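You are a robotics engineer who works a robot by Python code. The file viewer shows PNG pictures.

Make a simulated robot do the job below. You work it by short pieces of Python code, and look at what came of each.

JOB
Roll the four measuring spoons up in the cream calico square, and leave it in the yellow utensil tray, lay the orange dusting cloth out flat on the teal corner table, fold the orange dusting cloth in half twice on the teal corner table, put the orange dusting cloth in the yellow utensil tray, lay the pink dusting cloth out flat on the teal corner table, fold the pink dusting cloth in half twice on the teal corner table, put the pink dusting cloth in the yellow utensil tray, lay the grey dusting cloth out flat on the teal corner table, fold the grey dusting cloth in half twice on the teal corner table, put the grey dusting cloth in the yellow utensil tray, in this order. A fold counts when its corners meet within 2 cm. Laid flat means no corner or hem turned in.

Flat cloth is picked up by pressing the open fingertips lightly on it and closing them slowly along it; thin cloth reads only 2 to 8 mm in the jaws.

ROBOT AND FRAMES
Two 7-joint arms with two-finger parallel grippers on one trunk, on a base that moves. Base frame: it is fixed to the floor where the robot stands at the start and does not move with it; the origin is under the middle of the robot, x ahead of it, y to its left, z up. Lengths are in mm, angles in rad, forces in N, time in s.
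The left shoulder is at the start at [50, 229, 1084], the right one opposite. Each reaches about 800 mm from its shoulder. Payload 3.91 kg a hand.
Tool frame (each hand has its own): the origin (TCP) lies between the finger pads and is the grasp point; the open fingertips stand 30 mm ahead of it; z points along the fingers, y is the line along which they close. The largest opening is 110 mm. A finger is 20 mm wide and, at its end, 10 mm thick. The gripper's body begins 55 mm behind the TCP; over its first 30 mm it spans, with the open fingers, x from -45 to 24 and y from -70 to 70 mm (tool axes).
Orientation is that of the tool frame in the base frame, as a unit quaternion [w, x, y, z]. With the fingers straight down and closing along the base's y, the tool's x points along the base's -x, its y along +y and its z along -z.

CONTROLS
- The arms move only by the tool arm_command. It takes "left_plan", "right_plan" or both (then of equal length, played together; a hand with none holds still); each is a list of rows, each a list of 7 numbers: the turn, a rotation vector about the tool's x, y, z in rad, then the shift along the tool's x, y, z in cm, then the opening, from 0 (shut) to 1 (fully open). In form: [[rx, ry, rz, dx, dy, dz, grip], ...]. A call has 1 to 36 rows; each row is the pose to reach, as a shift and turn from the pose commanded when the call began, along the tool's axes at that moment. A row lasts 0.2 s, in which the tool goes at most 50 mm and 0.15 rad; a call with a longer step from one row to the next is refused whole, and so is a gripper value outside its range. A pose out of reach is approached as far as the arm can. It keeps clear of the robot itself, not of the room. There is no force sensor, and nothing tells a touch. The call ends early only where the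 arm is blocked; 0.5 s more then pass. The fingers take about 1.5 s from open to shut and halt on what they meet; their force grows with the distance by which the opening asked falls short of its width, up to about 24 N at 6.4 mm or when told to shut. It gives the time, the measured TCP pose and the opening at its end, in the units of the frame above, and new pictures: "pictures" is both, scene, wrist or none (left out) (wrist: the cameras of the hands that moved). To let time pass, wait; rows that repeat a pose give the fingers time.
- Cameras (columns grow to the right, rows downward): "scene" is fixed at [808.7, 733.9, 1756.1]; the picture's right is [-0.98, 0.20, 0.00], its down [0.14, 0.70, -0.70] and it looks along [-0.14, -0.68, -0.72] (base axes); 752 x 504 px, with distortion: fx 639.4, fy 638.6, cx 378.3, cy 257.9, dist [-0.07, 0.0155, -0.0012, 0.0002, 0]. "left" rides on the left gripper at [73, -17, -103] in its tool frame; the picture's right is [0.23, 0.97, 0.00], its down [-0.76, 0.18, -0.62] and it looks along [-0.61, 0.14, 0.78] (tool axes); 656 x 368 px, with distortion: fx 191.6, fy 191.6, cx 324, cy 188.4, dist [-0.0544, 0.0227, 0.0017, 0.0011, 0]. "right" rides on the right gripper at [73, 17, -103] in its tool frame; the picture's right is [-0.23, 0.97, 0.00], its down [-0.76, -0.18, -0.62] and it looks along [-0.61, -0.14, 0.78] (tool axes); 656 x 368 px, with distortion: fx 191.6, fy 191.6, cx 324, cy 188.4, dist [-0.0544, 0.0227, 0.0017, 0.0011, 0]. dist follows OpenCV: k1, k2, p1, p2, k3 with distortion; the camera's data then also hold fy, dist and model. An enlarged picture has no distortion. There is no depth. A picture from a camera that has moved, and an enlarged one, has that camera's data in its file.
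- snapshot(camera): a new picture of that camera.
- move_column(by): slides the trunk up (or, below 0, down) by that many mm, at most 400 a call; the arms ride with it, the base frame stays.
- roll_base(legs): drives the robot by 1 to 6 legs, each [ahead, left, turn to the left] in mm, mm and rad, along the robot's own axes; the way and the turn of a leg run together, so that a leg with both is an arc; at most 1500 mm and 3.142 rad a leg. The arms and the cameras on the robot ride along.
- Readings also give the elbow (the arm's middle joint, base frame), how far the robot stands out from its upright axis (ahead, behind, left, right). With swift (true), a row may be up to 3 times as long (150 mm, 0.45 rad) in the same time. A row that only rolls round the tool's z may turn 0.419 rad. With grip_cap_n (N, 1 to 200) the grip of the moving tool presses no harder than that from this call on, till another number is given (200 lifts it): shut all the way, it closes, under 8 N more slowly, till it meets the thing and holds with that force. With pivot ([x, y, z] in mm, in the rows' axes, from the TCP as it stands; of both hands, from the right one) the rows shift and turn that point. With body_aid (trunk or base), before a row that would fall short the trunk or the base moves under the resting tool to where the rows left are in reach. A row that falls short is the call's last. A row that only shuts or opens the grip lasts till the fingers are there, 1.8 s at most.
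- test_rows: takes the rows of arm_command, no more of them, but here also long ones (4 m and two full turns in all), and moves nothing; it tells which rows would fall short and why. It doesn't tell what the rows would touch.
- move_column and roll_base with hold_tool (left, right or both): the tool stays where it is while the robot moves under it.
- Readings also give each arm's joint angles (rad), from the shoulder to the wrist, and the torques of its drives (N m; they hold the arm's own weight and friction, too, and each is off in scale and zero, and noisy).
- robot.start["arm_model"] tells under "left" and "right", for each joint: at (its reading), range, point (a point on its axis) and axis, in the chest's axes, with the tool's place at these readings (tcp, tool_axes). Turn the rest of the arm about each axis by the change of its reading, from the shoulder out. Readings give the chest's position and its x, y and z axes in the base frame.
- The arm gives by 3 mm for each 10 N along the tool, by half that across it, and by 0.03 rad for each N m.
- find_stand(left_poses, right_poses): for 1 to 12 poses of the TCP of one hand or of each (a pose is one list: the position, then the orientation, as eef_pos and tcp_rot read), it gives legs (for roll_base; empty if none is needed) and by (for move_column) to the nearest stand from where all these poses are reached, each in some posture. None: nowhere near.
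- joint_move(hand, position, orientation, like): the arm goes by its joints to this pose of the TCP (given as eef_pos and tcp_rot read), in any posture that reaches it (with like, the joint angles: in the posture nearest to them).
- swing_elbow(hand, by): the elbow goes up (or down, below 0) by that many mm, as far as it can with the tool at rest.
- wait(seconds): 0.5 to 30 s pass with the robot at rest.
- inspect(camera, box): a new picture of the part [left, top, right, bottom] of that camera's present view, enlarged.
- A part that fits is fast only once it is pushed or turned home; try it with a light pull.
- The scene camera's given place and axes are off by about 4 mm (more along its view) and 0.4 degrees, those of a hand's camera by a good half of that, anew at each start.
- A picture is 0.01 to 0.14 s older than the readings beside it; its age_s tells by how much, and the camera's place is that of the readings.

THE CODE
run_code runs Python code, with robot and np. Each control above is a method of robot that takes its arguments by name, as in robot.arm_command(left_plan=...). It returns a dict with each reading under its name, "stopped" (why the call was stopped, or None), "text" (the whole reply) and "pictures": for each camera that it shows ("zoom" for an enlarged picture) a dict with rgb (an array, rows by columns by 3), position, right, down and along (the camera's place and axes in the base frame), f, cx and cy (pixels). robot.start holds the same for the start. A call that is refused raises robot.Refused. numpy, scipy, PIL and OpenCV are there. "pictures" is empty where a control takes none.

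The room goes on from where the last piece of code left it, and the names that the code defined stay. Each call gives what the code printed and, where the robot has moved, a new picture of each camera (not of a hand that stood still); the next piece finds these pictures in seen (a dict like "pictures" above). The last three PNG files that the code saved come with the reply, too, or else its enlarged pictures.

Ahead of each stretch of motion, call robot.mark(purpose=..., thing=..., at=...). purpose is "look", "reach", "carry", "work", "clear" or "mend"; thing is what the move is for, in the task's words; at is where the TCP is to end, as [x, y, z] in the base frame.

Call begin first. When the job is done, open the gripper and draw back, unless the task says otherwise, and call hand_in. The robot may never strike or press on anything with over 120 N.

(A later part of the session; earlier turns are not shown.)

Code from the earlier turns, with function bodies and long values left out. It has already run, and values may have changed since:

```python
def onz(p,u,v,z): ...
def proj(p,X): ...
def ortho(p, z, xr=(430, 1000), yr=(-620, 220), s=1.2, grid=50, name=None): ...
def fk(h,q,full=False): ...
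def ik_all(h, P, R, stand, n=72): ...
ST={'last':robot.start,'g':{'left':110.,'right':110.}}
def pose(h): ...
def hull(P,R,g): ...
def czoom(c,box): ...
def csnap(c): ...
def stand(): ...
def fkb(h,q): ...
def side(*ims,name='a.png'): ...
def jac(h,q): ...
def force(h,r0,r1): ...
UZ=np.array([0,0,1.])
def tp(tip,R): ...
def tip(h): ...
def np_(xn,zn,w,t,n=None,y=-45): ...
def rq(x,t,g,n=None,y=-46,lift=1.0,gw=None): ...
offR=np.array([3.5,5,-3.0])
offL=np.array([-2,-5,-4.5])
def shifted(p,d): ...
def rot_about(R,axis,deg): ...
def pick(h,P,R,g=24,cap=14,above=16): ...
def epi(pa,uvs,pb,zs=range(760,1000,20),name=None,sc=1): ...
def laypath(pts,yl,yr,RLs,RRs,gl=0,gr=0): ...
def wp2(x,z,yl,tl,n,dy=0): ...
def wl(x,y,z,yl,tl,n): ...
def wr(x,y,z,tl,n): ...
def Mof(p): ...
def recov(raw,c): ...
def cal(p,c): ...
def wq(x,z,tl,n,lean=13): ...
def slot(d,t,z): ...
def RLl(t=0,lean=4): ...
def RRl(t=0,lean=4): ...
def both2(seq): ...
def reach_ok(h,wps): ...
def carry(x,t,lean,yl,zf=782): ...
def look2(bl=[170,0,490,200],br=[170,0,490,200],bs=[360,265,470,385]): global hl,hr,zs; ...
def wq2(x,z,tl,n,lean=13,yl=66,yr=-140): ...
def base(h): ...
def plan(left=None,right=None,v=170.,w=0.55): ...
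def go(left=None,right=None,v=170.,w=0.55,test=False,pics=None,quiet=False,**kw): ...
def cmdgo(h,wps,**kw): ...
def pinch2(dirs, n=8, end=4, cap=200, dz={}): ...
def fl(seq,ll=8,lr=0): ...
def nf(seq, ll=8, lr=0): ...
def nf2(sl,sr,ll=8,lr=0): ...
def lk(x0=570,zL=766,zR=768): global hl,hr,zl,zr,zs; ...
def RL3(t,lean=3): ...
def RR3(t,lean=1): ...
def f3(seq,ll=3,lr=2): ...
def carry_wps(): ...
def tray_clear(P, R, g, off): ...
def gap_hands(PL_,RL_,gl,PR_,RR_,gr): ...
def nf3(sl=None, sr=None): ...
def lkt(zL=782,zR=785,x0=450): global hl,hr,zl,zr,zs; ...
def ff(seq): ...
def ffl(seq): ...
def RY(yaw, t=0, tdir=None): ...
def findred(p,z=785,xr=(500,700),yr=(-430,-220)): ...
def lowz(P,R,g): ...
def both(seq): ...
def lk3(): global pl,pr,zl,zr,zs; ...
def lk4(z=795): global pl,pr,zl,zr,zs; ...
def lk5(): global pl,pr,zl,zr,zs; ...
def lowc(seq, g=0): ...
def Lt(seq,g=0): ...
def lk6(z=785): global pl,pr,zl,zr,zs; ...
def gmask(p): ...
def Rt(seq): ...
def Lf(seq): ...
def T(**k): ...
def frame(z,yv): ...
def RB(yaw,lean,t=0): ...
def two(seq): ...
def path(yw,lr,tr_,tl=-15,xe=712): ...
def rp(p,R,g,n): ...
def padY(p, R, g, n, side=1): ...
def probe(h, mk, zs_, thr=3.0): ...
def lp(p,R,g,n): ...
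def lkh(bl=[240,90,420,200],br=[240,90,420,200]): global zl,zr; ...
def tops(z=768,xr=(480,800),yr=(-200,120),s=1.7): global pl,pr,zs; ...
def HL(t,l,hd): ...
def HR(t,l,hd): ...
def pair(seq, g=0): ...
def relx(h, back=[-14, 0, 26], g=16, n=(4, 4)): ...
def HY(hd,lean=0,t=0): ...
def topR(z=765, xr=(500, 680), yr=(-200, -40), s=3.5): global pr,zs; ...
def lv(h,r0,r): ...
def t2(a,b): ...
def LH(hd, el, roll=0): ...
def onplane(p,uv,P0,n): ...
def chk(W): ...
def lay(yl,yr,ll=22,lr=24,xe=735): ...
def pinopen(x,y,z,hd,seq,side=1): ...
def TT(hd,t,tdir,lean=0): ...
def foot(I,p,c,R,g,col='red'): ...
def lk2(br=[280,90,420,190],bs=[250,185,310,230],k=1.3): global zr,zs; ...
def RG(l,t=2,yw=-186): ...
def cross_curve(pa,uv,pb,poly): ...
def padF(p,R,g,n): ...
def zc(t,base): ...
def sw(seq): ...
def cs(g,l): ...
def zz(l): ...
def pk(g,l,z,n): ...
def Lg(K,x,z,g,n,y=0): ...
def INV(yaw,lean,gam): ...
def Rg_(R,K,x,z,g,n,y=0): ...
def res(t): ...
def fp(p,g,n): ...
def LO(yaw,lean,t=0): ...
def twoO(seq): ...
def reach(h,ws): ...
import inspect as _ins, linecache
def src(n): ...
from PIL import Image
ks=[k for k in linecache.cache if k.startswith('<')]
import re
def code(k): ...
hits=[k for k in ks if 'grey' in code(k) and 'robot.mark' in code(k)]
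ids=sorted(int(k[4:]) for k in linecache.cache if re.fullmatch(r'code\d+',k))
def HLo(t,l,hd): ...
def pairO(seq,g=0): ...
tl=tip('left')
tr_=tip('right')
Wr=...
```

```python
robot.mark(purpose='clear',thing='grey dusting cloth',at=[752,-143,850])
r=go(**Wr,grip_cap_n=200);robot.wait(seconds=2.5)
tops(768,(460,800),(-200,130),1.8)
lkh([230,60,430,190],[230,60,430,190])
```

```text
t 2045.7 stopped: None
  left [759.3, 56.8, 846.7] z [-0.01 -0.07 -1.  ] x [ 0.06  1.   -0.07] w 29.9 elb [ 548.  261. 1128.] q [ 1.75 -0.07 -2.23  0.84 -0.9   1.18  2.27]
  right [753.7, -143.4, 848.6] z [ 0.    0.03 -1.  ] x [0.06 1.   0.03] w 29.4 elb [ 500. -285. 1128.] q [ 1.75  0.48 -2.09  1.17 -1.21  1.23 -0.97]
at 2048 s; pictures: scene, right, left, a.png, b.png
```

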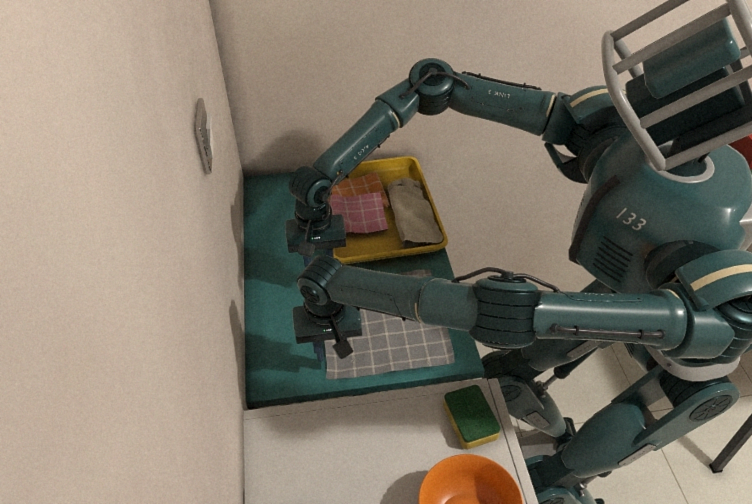

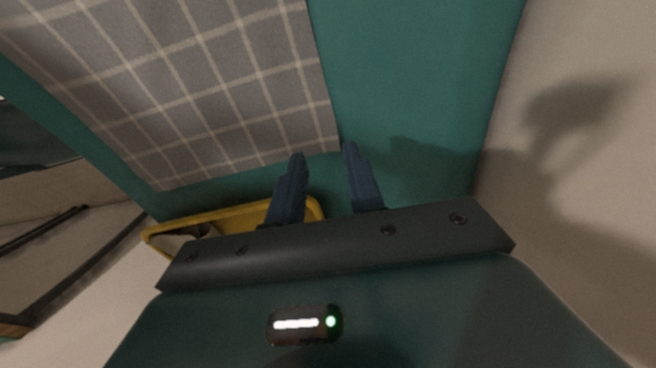

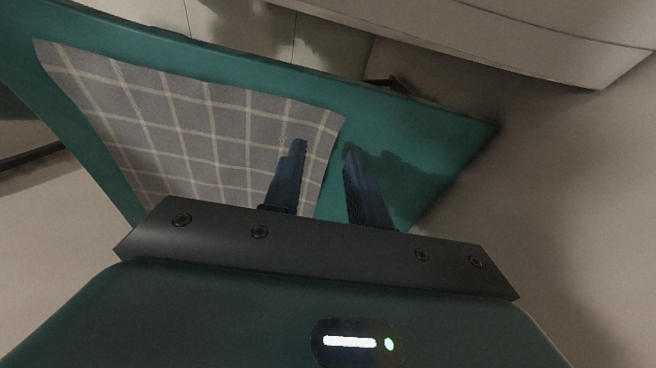

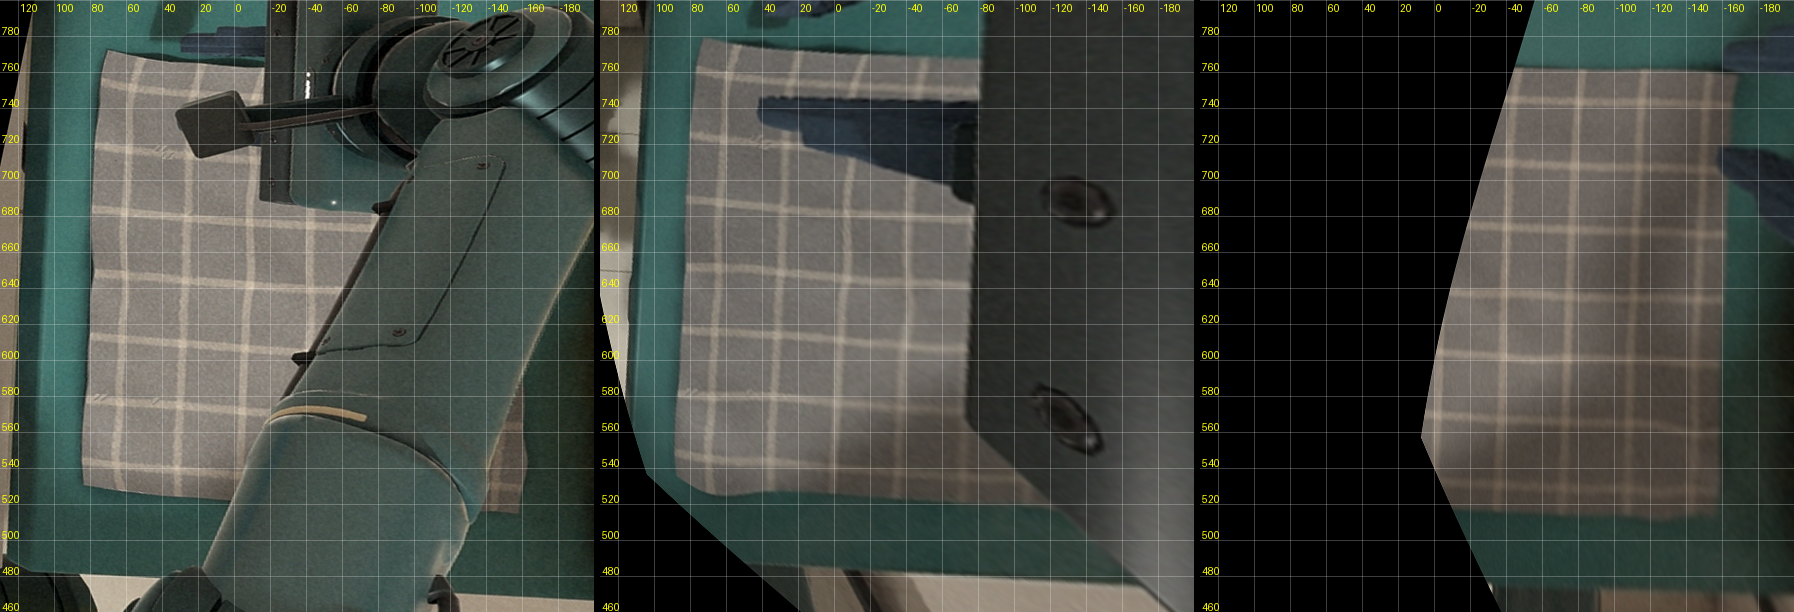

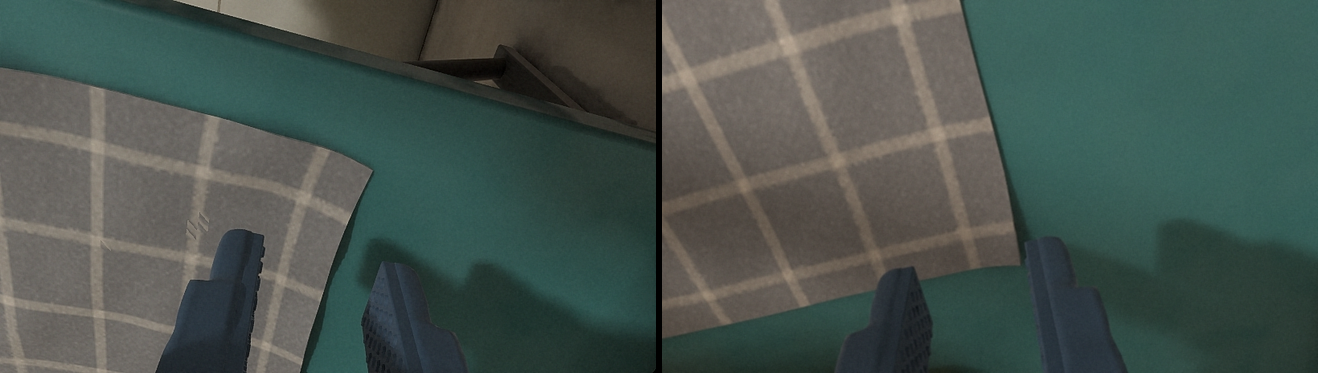

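```python
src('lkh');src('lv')
zl=czoom('left',[270,95,400,180]);zr=czoom('right',[280,110,400,185])
a=ortho(zl,764,(730,795),(15,90),7,grid=10);b=ortho(zr,766,(720,785),(-180,-105),7,grid=10);side(a,b,name='a.png')
zl_=czoom('left',[10,20,130,110]);zr_=czoom('right',[110,130,220,205])
side(ortho(zl_,764,(505,575),(25,100),6,grid=10),ortho(zr_,766,(500,570),(-180,-105),6,grid=10),name='b.png')
# fingertip check in the left picture
from PIL import ImageDraw
def tipsdraw(p,h):
    P,R=pose(h);g=ST['g'][h];im=Image.fromarray(p['rgb']).copy();d=ImageDraw.Draw(im)
    for sy in(-1,1):
        q=proj(p,P+np.array([[10,sy*g/2,30],[-10,sy*g/2,30],[10,sy*(g/2+10),30]])@R.T)
        for u,v in q: d.ellipse([u-2,v-2,u+2,v+2],fill=(255,0,0))
    return np.array(im)
side(tipsdraw(czoom('left',[270,110,400,195]),'left'),tipsdraw(czoom('right',[270,110,400,195]),'right'),name='c.png')
```

```text
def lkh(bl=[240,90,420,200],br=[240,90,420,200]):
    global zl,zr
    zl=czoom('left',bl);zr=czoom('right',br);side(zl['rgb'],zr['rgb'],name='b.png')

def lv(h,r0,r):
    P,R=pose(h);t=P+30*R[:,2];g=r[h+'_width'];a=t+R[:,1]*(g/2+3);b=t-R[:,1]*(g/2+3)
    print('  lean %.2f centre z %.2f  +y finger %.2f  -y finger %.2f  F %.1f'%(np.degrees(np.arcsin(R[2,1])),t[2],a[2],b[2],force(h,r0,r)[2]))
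at 2048 s; pictures: a.png, b.png, c.png
```

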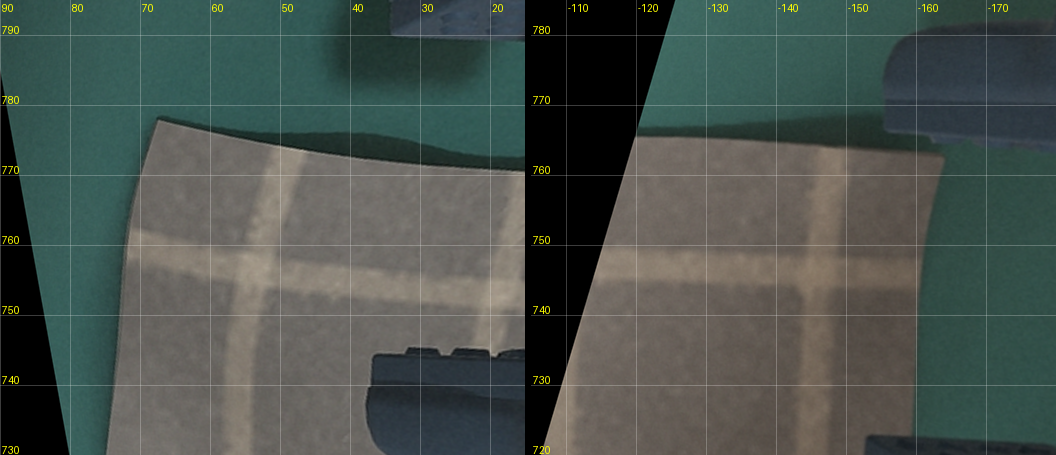

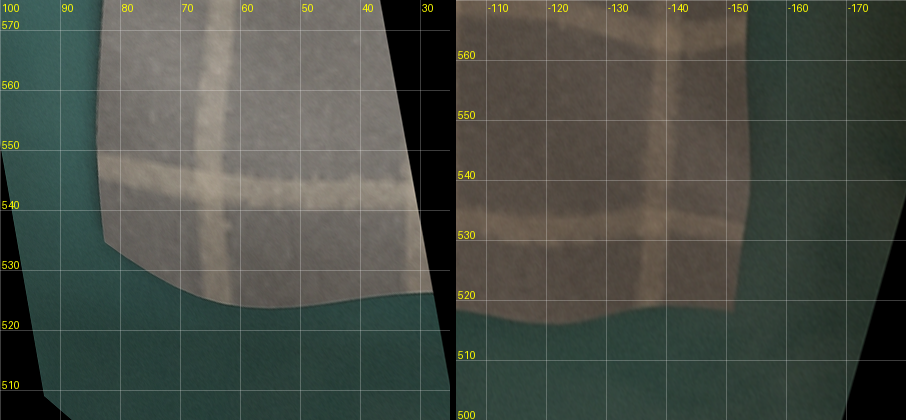

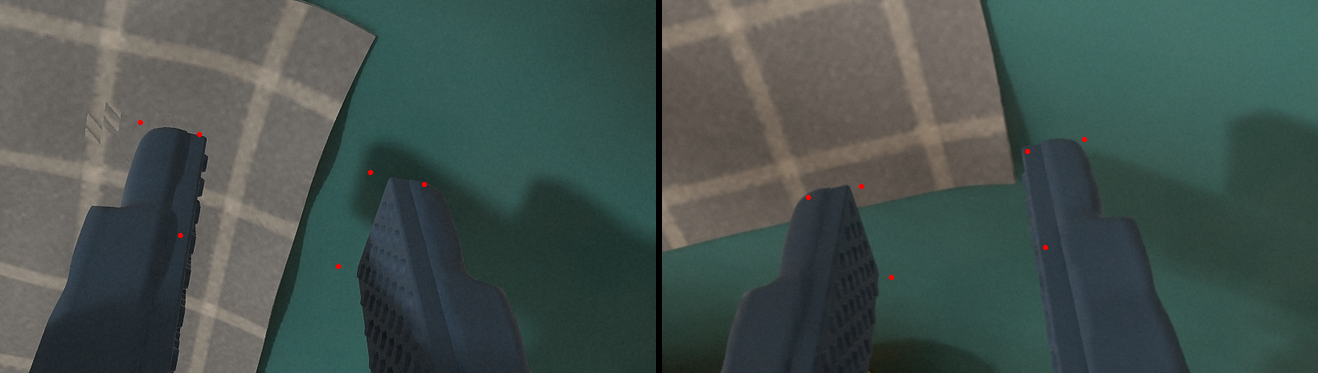

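```python
robot.mark(purpose='reach',thing='grey dusting cloth',at=[754,-141,791])
A=HLo(-2.0,4,-5);B=HR(-2.2,4,-3)
W=dict(left=[lp([760.5,53.5,790],A,30,2),lp([761,53.5,771],A,30,2)],right=[rp([754.5,-141,790],B,30,2),rp([754.5,-141,772],B,30,2)])
W1=dict(left=[lp([761,53.5,760.5],A,30,3)],right=[rp([754.5,-141,760.6],B,30,3)])
W2={h:W[h]+W1[h] for h in W};chk(W2)
if go(**W2,test=True):
    r0=go(**W,grip_cap_n=200,quiet=True);r1=go(**W1,grip_cap_n=200,quiet=True);lv('left',r0,r1);lv('right',r0,r1)
    lkh([270,110,400,195],[270,110,400,195]);print(tip('left'),tip('right'))
```

```text
tip distance 205..206, least gap 81
left rows 7 min tip z 759 body z 841 max x 839 y 8..160
right rows 7 min tip z 759 body z 840 max x 831 y -201..-55
every row is in reach
  lean -2.01 centre z 763.59  +y finger 762.96  -y finger 764.22  F 11.6
  lean -2.23 centre z 765.40  +y finger 764.71  -y finger 766.08  F 15.9
[759.26651982  53.76167401 763.58810573] [ 754.66095631 -139.64782387  765.39534274]
at 2050 s; pictures: scene, right, left, b.png
```

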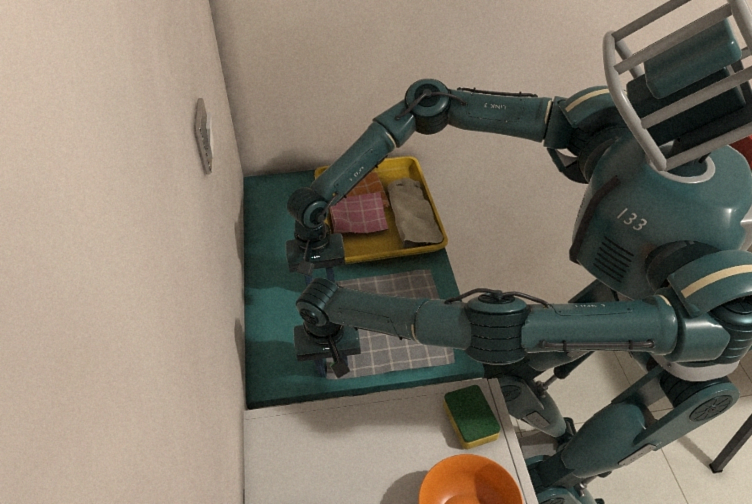

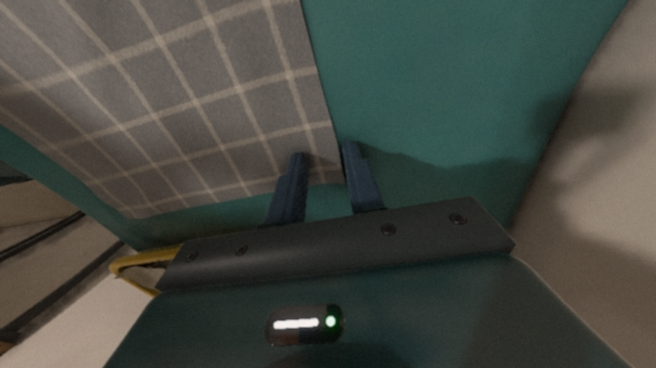

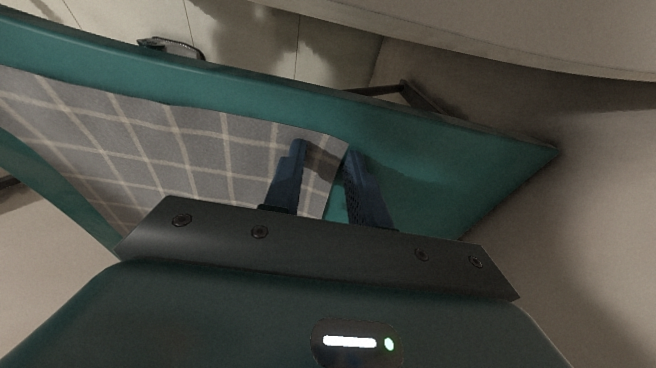

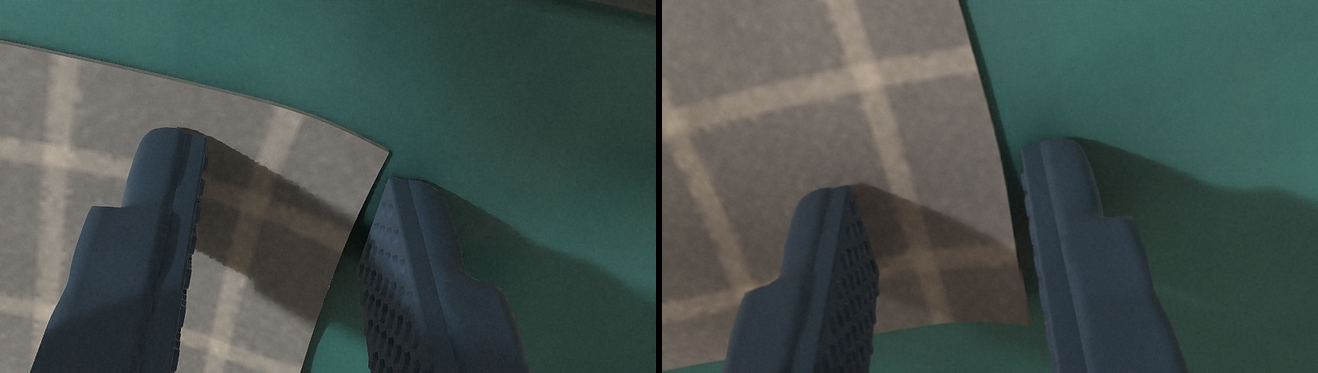

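```python
robot.mark(purpose='work',thing='fold the grey dusting cloth in half',at=[550,-135,806])
r=go(left=[lp([757.3,53.7,760.2],HLo(-2.4,4,-5),17,4)],right=[rp([751,-140.8,760.8],HR(-2.5,4,-3),17,4)],grip_cap_n=200,quiet=True);lv('left',r0,r);lv('right',r0,r)
lkh([270,110,400,195],[270,110,400,195])
```

```text
lean -2.50 centre z 763.60  +y finger 763.13  -y finger 764.07  F 11.1
  lean -2.38 centre z 765.50  +y finger 765.04  -y finger 765.96  F 13.5
at 2051 s; pictures: scene, right, left, b.png
```

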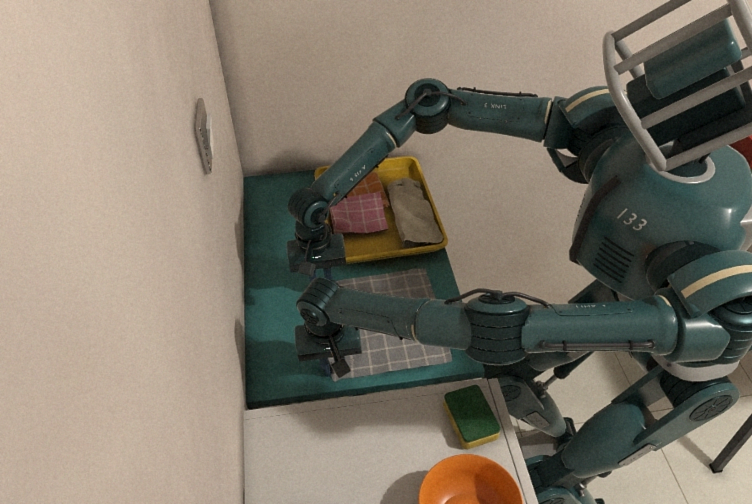

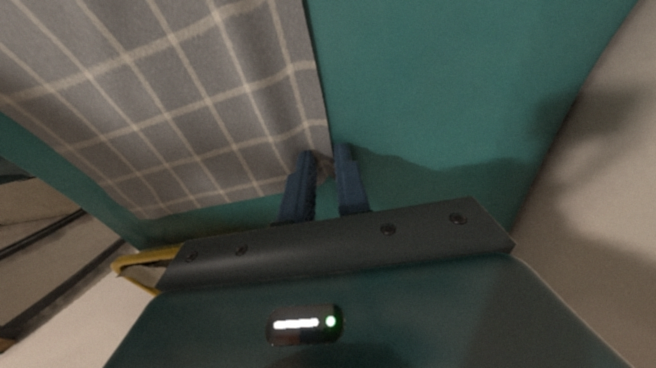

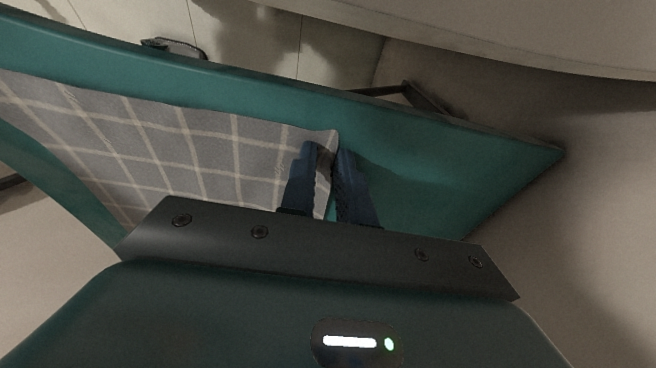

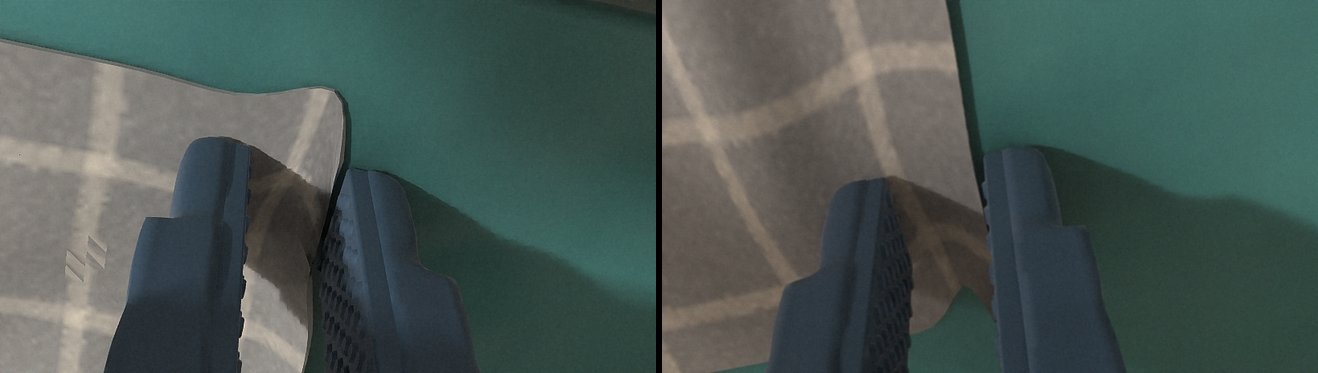

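```python
r=go(left=[lp([754.6,53.9,760.3],HLo(-3.3,4,-5),4.5,5)],right=[rp([748.3,-140.7,761.0],HR(-3.3,4,-3),4.5,5)],grip_cap_n=200,quiet=True);lv('left',r0,r);lv('right',r0,r)
r=pinch2({'left':[0,0,0],'right':[0,0,0]},n=2,end=0,cap=8)
lkh([270,110,400,195],[270,110,400,195])
```

```text
lean -3.46 centre z 763.84  +y finger 763.50  -y finger 764.17  F 10.2
  lean -3.29 centre z 765.84  +y finger 765.50  -y finger 766.19  F 14.6
t 2053.8 stopped: None
  left [755.6, 55.3, 793.8] z [-0.06 -0.06 -1.  ] x [ 0.08  0.99 -0.06] w 2.3 elb [ 548.  248. 1077.] q [ 1.58 -0.11 -2.16  0.69 -1.    1.22  2.21]
  right [750.8, -141.2, 795.8] z [-0.05  0.07 -1.  ] x [0.05 1.   0.07] w 5.8 elb [ 507. -276. 1091.] q [ 1.62  0.45 -2.07  1.07 -1.18  1.2  -1.04]
at 2054 s; pictures: scene, right, left, b.png
```

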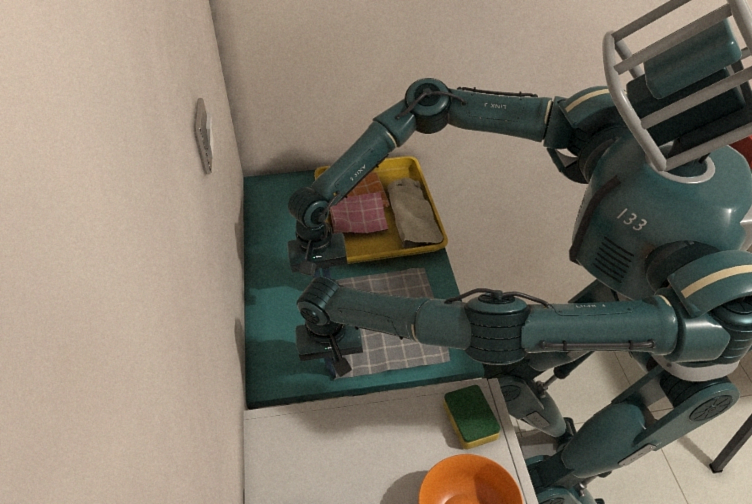

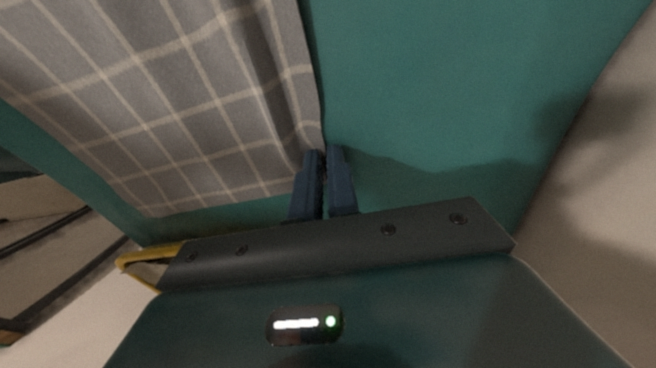

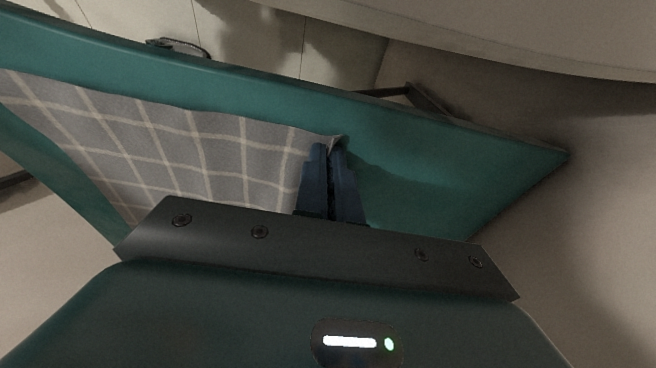

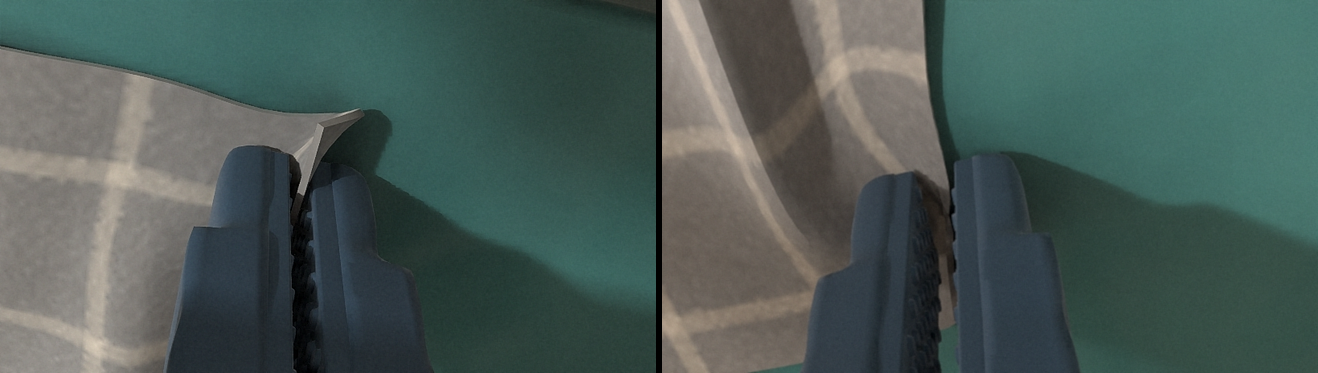

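```python
r=go(left=[lp([754,54,767],HLo(-3,4,-5),0,2),lp([749,54,785],HLo(0,4,-4),0,3)],right=[rp([748,-141,768],HR(-3,4,-3),0,2),rp([741,-141,786],HR(0,4,-3),0,3)],grip_cap_n=8)
lkh([270,110,400,195],[270,110,400,195]);tops(768,(480,800),(-210,110),1.9)
```

```text
t 2055.2 stopped: None
  left [747.9, 56.1, 814.6] z [-0.01 -0.07 -1.  ] x [ 0.07  0.99 -0.07] w 2.1 elb [ 551.  271. 1108.] q [ 1.68 -0.04 -2.17  0.9  -1.02  1.14  2.33]
  right [740.5, -141.9, 816.5] z [ 0.    0.07 -1.  ] x [0.05 1.   0.07] w 2.1 elb [ 496. -296. 1111.] q [ 1.7   0.52 -2.08  1.23 -1.24  1.15 -0.95]
at 2055 s; pictures: scene, right, left, b.png, a.png
```

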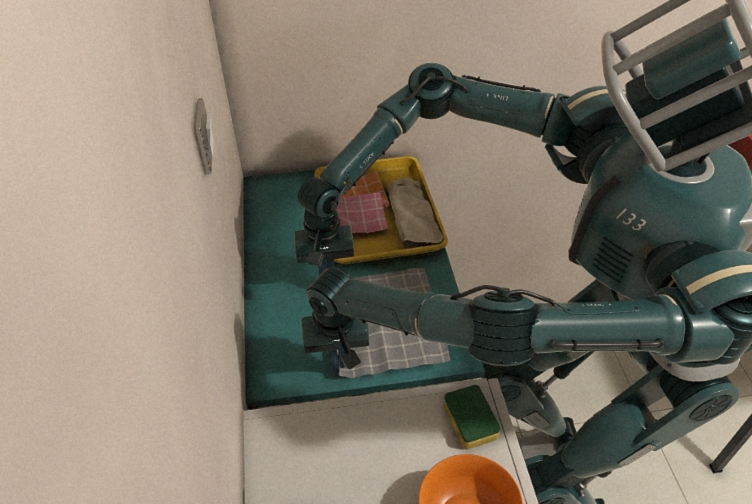

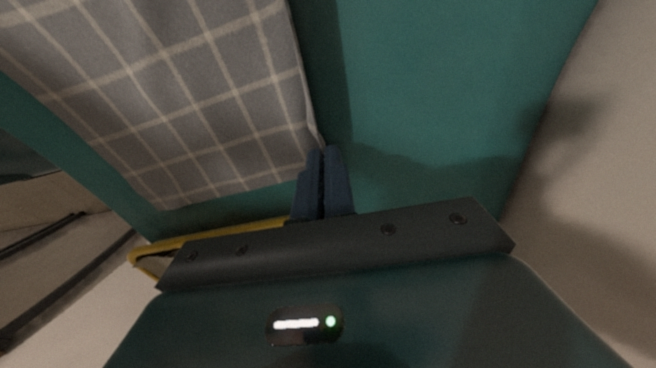

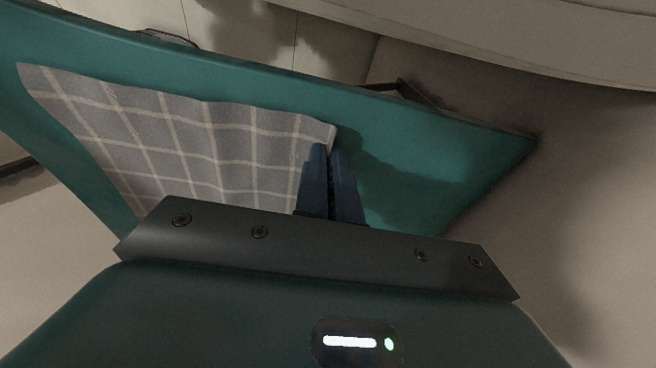

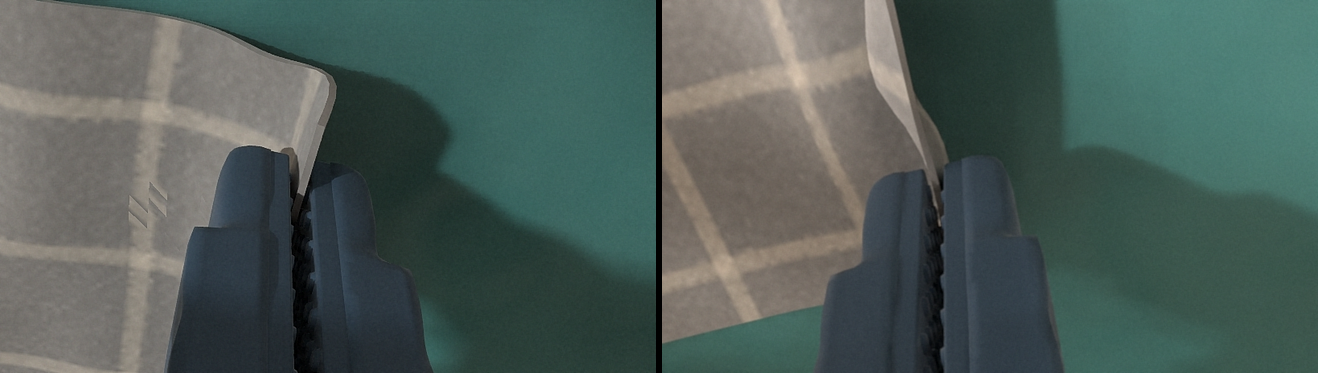

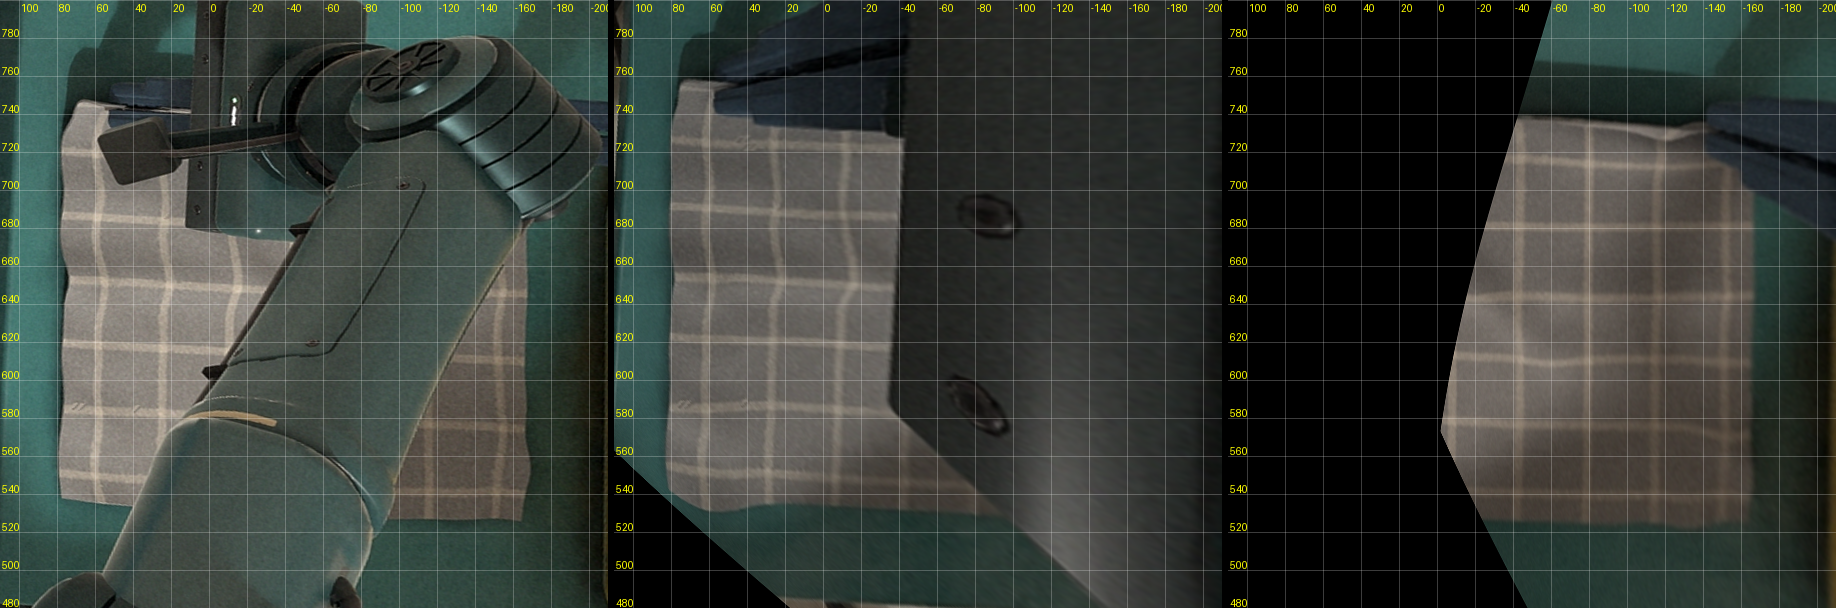

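```python
offLo=np.array([3,-1.5,-4.5])
def pairO(seq,g=0):
    L=[];R_=[]
    for a,b,t,ll,lr,hd,n in seq:
        L.append(lp(np.array(a,float)+offLo,HLo(t,ll,hd),g,n));R_.append(rp(np.array(b,float)+offR,HR(t,lr,hd),g,n))
    return dict(left=L,right=R_)
W=pairO([((726,55,825),(718,-146,825),2,4,4,-3,4),((680,54.5,855),(670,-146,855),10,4,4,-3,5),((622,54,838),(610,-146.5,838),20,4,4,-3,5),((589,53.5,802),(577,-147,802),28,4,4,-3,4),((577,53.5,783),(565,-147,783),32,4,4,-3,3)])
chk(W);tr,n=plan(W['left'],W['right']);print(min((tray_clear(*b,offR+np.array([-15,0,0])) for b in tr['right']),key=lambda q:q[0]))
hs=np.vstack([np.vstack(hull(*a)) for a in tr['left']])-offLo;m=hs[:,1]>150;print('over counter',hs[m,2].min() if m.any() else None,hs[:,1].max())
if go(**W,test=True):
    r=go(**W,grip_cap_n=7)
    tops(770,(490,720),(-190,110),2.0);lkh([220,60,440,200],[220,60,440,200])
```

```text
tip distance 205..205, least gap 82
(9.1, array([ 571., -157.,  777.]))
over counter 859.5958599180061 162.27964991485157
left rows 21 min tip z 773 body z 812 max x 818 y 10..161
right rows 21 min tip z 774 body z 812 max x 809 y -201..-54
every row is in reach
t 2060.6 stopped: None
  left [563.2, 55.5, 804.1] z [ 0.52 -0.1  -0.85] x [ 0.09  0.99 -0.06] w 2.1 elb [476. 363. 885.] q [ 0.84  0.26 -1.35  2.07 -2.79  1.79  3.01]
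  right [552.8, -141.5, 805.8] z [ 0.53  0.04 -0.85] x [0.02 1.   0.06] w 2.1 elb [ 375. -418. 1078.] q [ 1.59  1.08 -2.12  2.41 -2.58  1.12  0.07]
at 2061 s; pictures: scene, right, left, a.png, b.png
```

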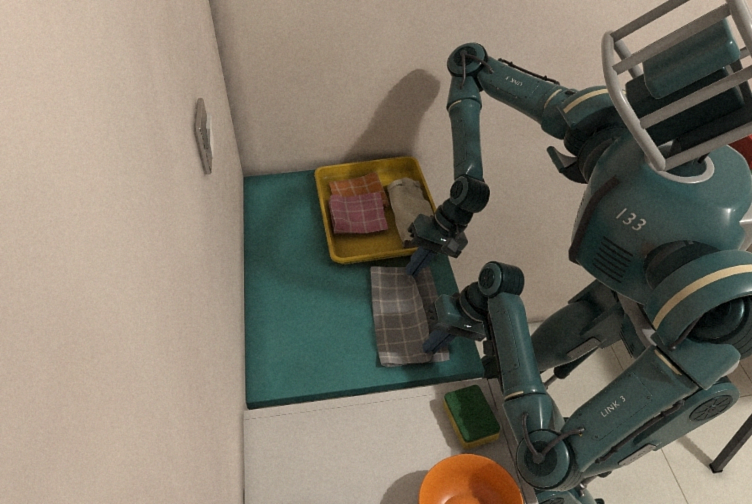

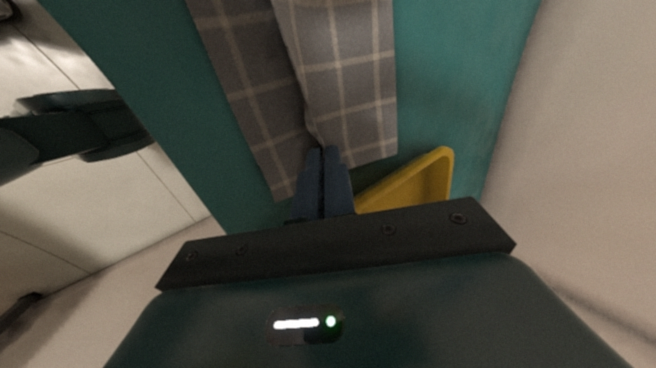

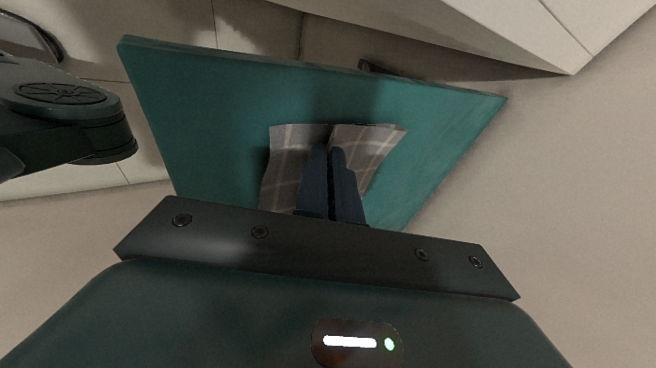

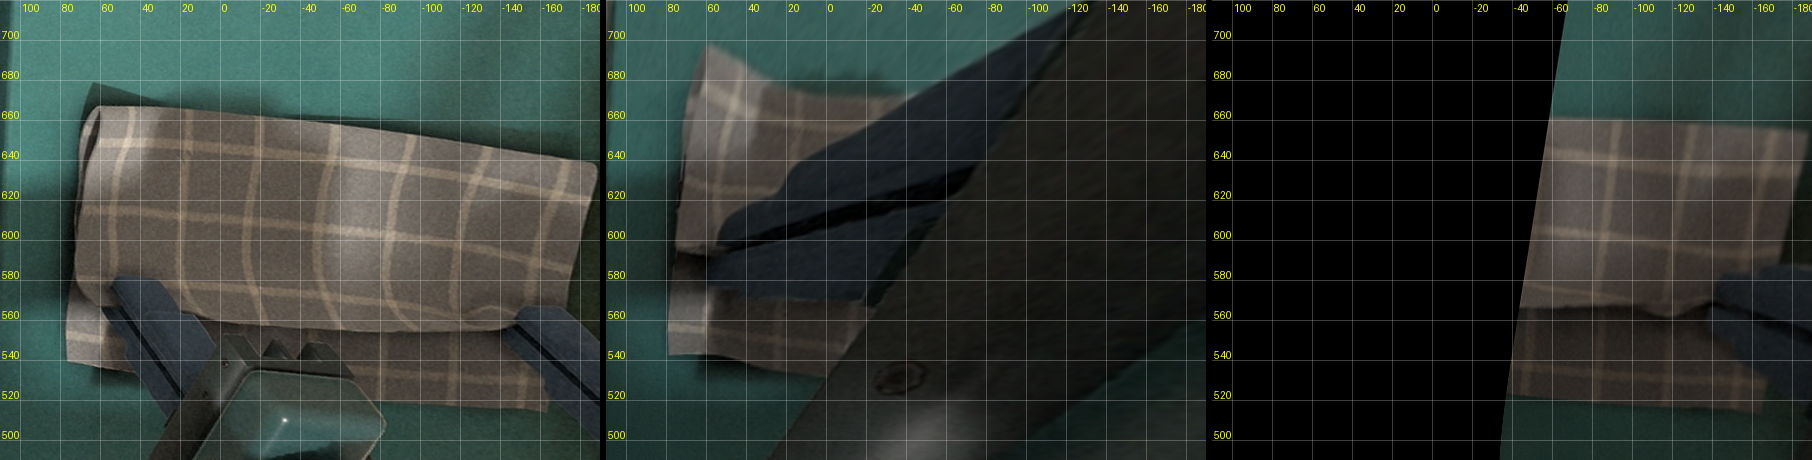

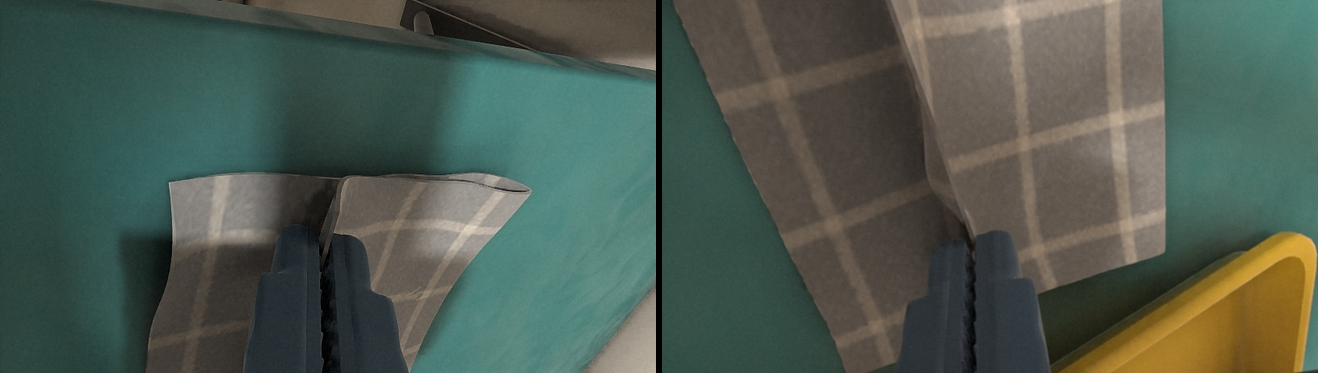

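```python
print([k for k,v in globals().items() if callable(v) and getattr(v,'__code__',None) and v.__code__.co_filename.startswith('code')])
am=robot.start['arm_model']['left'];print(np.round(am['range'],2),am['slides'])
print(r['text'][:1800])
zs=czoom('scene',[400,330,620,504]);Image.fromarray(zs['rgb']).save('c.png')
```

```text
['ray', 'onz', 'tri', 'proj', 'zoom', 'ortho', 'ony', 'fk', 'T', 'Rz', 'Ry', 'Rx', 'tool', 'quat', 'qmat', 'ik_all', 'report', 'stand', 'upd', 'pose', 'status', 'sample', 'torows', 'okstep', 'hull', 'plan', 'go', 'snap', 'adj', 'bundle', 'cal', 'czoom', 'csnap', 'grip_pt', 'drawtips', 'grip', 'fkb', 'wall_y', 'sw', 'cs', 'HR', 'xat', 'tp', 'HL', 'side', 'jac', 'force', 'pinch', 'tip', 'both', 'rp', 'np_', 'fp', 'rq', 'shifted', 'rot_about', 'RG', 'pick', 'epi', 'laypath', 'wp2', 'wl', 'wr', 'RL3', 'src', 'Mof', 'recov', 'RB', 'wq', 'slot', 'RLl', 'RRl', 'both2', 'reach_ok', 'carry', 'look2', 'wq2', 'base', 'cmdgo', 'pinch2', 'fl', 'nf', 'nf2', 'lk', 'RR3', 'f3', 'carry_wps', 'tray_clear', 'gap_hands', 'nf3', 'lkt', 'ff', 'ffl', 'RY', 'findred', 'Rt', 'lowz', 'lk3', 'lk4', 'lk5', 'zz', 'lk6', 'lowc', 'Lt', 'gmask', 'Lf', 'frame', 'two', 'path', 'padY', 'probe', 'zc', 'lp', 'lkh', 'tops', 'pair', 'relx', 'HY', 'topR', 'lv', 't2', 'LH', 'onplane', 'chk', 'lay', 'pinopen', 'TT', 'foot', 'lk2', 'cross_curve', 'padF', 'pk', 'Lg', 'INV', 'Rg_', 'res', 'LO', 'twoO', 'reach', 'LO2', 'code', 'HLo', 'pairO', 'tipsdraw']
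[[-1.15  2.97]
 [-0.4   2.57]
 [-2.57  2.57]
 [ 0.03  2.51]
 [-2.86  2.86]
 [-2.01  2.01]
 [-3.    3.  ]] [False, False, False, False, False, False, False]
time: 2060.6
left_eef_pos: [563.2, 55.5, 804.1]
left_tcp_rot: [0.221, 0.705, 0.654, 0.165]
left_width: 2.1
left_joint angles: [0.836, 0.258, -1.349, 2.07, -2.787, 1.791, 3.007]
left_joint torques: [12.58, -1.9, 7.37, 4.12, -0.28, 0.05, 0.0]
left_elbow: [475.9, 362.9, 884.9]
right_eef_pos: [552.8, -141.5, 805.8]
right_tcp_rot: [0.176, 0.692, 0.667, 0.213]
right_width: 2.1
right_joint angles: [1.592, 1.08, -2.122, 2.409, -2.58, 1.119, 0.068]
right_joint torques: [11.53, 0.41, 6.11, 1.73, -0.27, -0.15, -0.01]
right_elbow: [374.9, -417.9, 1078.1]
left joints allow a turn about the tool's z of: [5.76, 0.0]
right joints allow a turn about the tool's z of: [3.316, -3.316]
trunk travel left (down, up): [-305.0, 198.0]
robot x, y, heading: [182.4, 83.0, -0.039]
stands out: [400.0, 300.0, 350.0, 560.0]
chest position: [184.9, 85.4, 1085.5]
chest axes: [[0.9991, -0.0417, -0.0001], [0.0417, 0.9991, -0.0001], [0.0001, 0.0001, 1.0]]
at 2061 s; pictures: c.png
```

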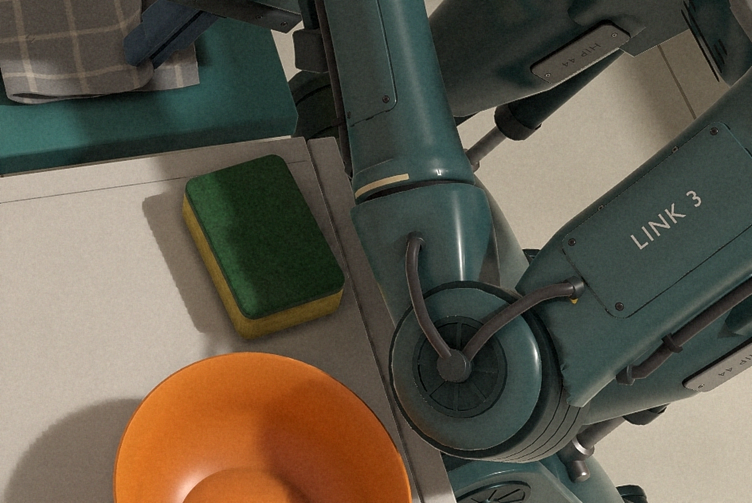

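```python
print(stand(),tip('left'),tip('right'))
def elb(tipS,t,l,hd):
    R=HLo(t,l,hd);P=tp(np.array(tipS,float)+offLo,R)
    o=[s for s in ik_all('left',P,R,stand(),n=132) if s[1][5]>0 and s[1][6]>1.0 and s[3].min()>0.02]
    if not o: return 'none'
    z=[s[2][2] for s in o];b=max(o,key=lambda s:s[3].min())
    return 'z %.0f..%.0f best margin %.2f at elbow %s j5 %.2f j7 %.2f'%(min(z),max(z),b[3].min(),np.round(b[2]),b[1][4],b[1][6])
for p in ((577,53.5,783),(590,54,835),(568,54,808),(557,54,783)):
    for t,l,hd in((32,4,-3),(24,4,-3),(16,4,-3),(8,4,-3),(24,4,-12),(16,4,-12),(24,14,-3),(16,14,-3)):
        print(p,(t,l,hd),elb(p,t,l,hd))
```

```text
(184.9, 85.4, np.float64(-0.04171335315852829), 1085.5) [578.83891939  52.62861721 778.66027985] [ 568.6857232  -140.28337923  780.38025114]
(577, 53.5, 783) (32, 4, -3) z 786..877 best margin 0.15 at elbow [274. 225. 789.] j5 2.71 j7 2.05
(577, 53.5, 783) (24, 4, -3) z 795..890 best margin 0.14 at elbow [458. 347. 863.] j5 -2.72 j7 2.85
(577, 53.5, 783) (16, 4, -3) z 836..908 best margin 0.14 at elbow [471. 344. 876.] j5 -2.53 j7 2.86
(577, 53.5, 783) (8, 4, -3) z 858..929 best margin 0.13 at elbow [486. 344. 892.] j5 -2.34 j7 2.87
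(577, 53.5, 783) (24, 4, -12) z 797..935 best margin 0.23 at elbow [470. 368. 879.] j5 -2.62 j7 2.77
(577, 53.5, 783) (16, 4, -12) z 822..971 best margin 0.23 at elbow [483. 361. 893.] j5 -2.43 j7 2.76
(577, 53.5, 783) (24, 14, -3) z 817..900 best margin 0.20 at elbow [443. 382. 857.] j5 -2.66 j7 2.80
(577, 53.5, 783) (16, 14, -3) z 807..917 best margin 0.26 at elbow [443. 366. 853.] j5 -2.54 j7 2.74
(590, 54, 835) (32, 4, -3) z 801..907 best margin 0.10 at elbow [314. 206. 802.] j5 2.73 j7 2.01
(590, 54, 835) (24, 4, -3) z 879..917 best margin 0.08 at elbow [493. 344. 902.] j5 -2.55 j7 2.91
(590, 54, 835) (16, 4, -3) z 898..936 best margin 0.08 at elbow [503. 343. 917.] j5 -2.36 j7 2.92
(590, 54, 835) (8, 4, -3) z 912..1282 best margin 0.10 at elbow [ 482.  248. 1275.] j5 -0.91 j7 2.88
(590, 54, 835) (24, 4, -12) z 854..970 best margin 0.19 at elbow [499. 364. 916.] j5 -2.46 j7 2.81
(590, 54, 835) (16, 4, -12) z 885..1013 best margin 0.19 at elbow [512. 360. 936.] j5 -2.26 j7 2.82
(590, 54, 835) (24, 14, -3) z 824..926 best margin 0.21 at elbow [464. 365. 872.] j5 -2.57 j7 2.78
(590, 54, 835) (16, 14, -3) z 840..946 best margin 0.19 at elbow [477. 363. 886.] j5 -2.39 j7 2.80
(568, 54, 808) (32, 4, -3) z 789..880 best margin 0.15 at elbow [284. 221. 791.] j5 2.70 j7 2.05
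(568, 54, 808) (24, 4, -3) z 800..888 best margin 0.08 at elbow [474. 346. 879.] j5 -2.64 j7 2.92
(568, 54, 808) (16, 4, -3) z 870..906 best margin 0.08 at elbow [482. 342. 887.] j5 -2.47 j7 2.91
(568, 54, 808) (8, 4, -3) z 883..924 best margin 0.08 at elbow [492. 340. 900.] j5 -2.30 j7 2.91
(568, 54, 808) (24, 4, -12) z 800..939 best margin 0.18 at elbow [481. 365. 892.] j5 -2.56 j7 2.82
(568, 54, 808) (16, 4, -12) z 858..964 best margin 0.17 at elbow [493. 359. 905.] j5 -2.37 j7 2.82
(568, 54, 808) (24, 14, -3) z 816..897 best margin 0.21 at elbow [444. 371. 855.] j5 -2.65 j7 2.79
(568, 54, 808) (16, 14, -3) z 811..915 best margin 0.20 at elbow [455. 365. 863.] j5 -2.48 j7 2.80
(557, 54, 783) (32, 4, -3) z 783..802 best margin 0.17 at elbow [262. 232. 786.] j5 2.69 j7 2.08
(557, 54, 783) (24, 4, -3) z 791..873 best margin 0.11 at elbow [451. 346. 856.] j5 -2.75 j7 2.88
(557, 54, 783) (16, 4, -3) z 841..890 best margin 0.10 at elbow [464. 343. 868.] j5 -2.56 j7 2.89
(557, 54, 783) (8, 4, -3) z 860..907 best margin 0.10 at elbow [475. 341. 880.] j5 -2.38 j7 2.89
(557, 54, 783) (24, 4, -12) z 792..917 best margin 0.20 at elbow [464. 367. 872.] j5 -2.65 j7 2.80
(557, 54, 783) (16, 4, -12) z 828..941 best margin 0.19 at elbow [477. 361. 885.] j5 -2.46 j7 2.80
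(557, 54, 783) (24, 14, -3) z 801..882 best margin 0.17 at elbow [435. 381. 850.] j5 -2.70 j7 2.83
(557, 54, 783) (16, 14, -3) z 802..899 best margin 0.23 at elbow [434. 366. 845.] j5 -2.57 j7 2.77
at 2061 s; pictures: none, as the robot has not moved
```

```python
import cv2
p=csnap('scene');zb=czoom('scene',[405,440,545,504]);Image.fromarray(zb['rgb']).save('c.png')
rgb=zb['rgb'].astype(float);m=((rgb[...,0]>1.45*rgb[...,1])&(rgb[...,0]>2.6*rgb[...,2])&(rgb[...,0]>90)).astype(np.uint8)
m=cv2.morphologyEx(m,cv2.MORPH_OPEN,np.ones((5,5),np.uint8))
c=max(cv2.findContours(m,cv2.RETR_EXTERNAL,cv2.CHAIN_APPROX_NONE)[0],key=len)[:,0,:];H=m.shape[0]
c=c[c[:,1]<H-4][::8];print(m.shape,len(c))
for h in(850,865,880,895):
    q=np.array([onz(zb,u,v,h) for u,v in c])[:,:2];Am=np.c_[2*q,np.ones(len(q))];s=np.linalg.lstsq(Am,(q**2).sum(1),rcond=None)[0];rr=np.sqrt(s[2]+s[0]**2+s[1]**2)
    print(h,np.round(s[:2]),round(rr),np.round(proj(zb,np.array([[s[0],s[1],811.]]))))
q=np.array(r['left_joint angles']);P,R,pts=fkb('left',q);print(np.round(pts),np.round(fk('left',q,True)[3][3],2))
```

```text
(503, 752) 117
850 [601. 380.] 76 [[337. 470.]]
865 [604. 386.] 75 [[332. 493.]]
880 [608. 392.] 73 [[326. 516.]]
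895 [611. 398.] 72 [[320. 540.]]
[[ 242.  248. 1086.]
 [ 244.  312. 1086.]
 [ 312.  333. 1025.]
 [ 476.  363.  884.]
 [ 483.  267.  903.]
 [ 464.   73.  965.]
 [ 493.   68.  919.]] [-0.61 -0.21 -0.76]
at 2061 s; pictures: c.png
```

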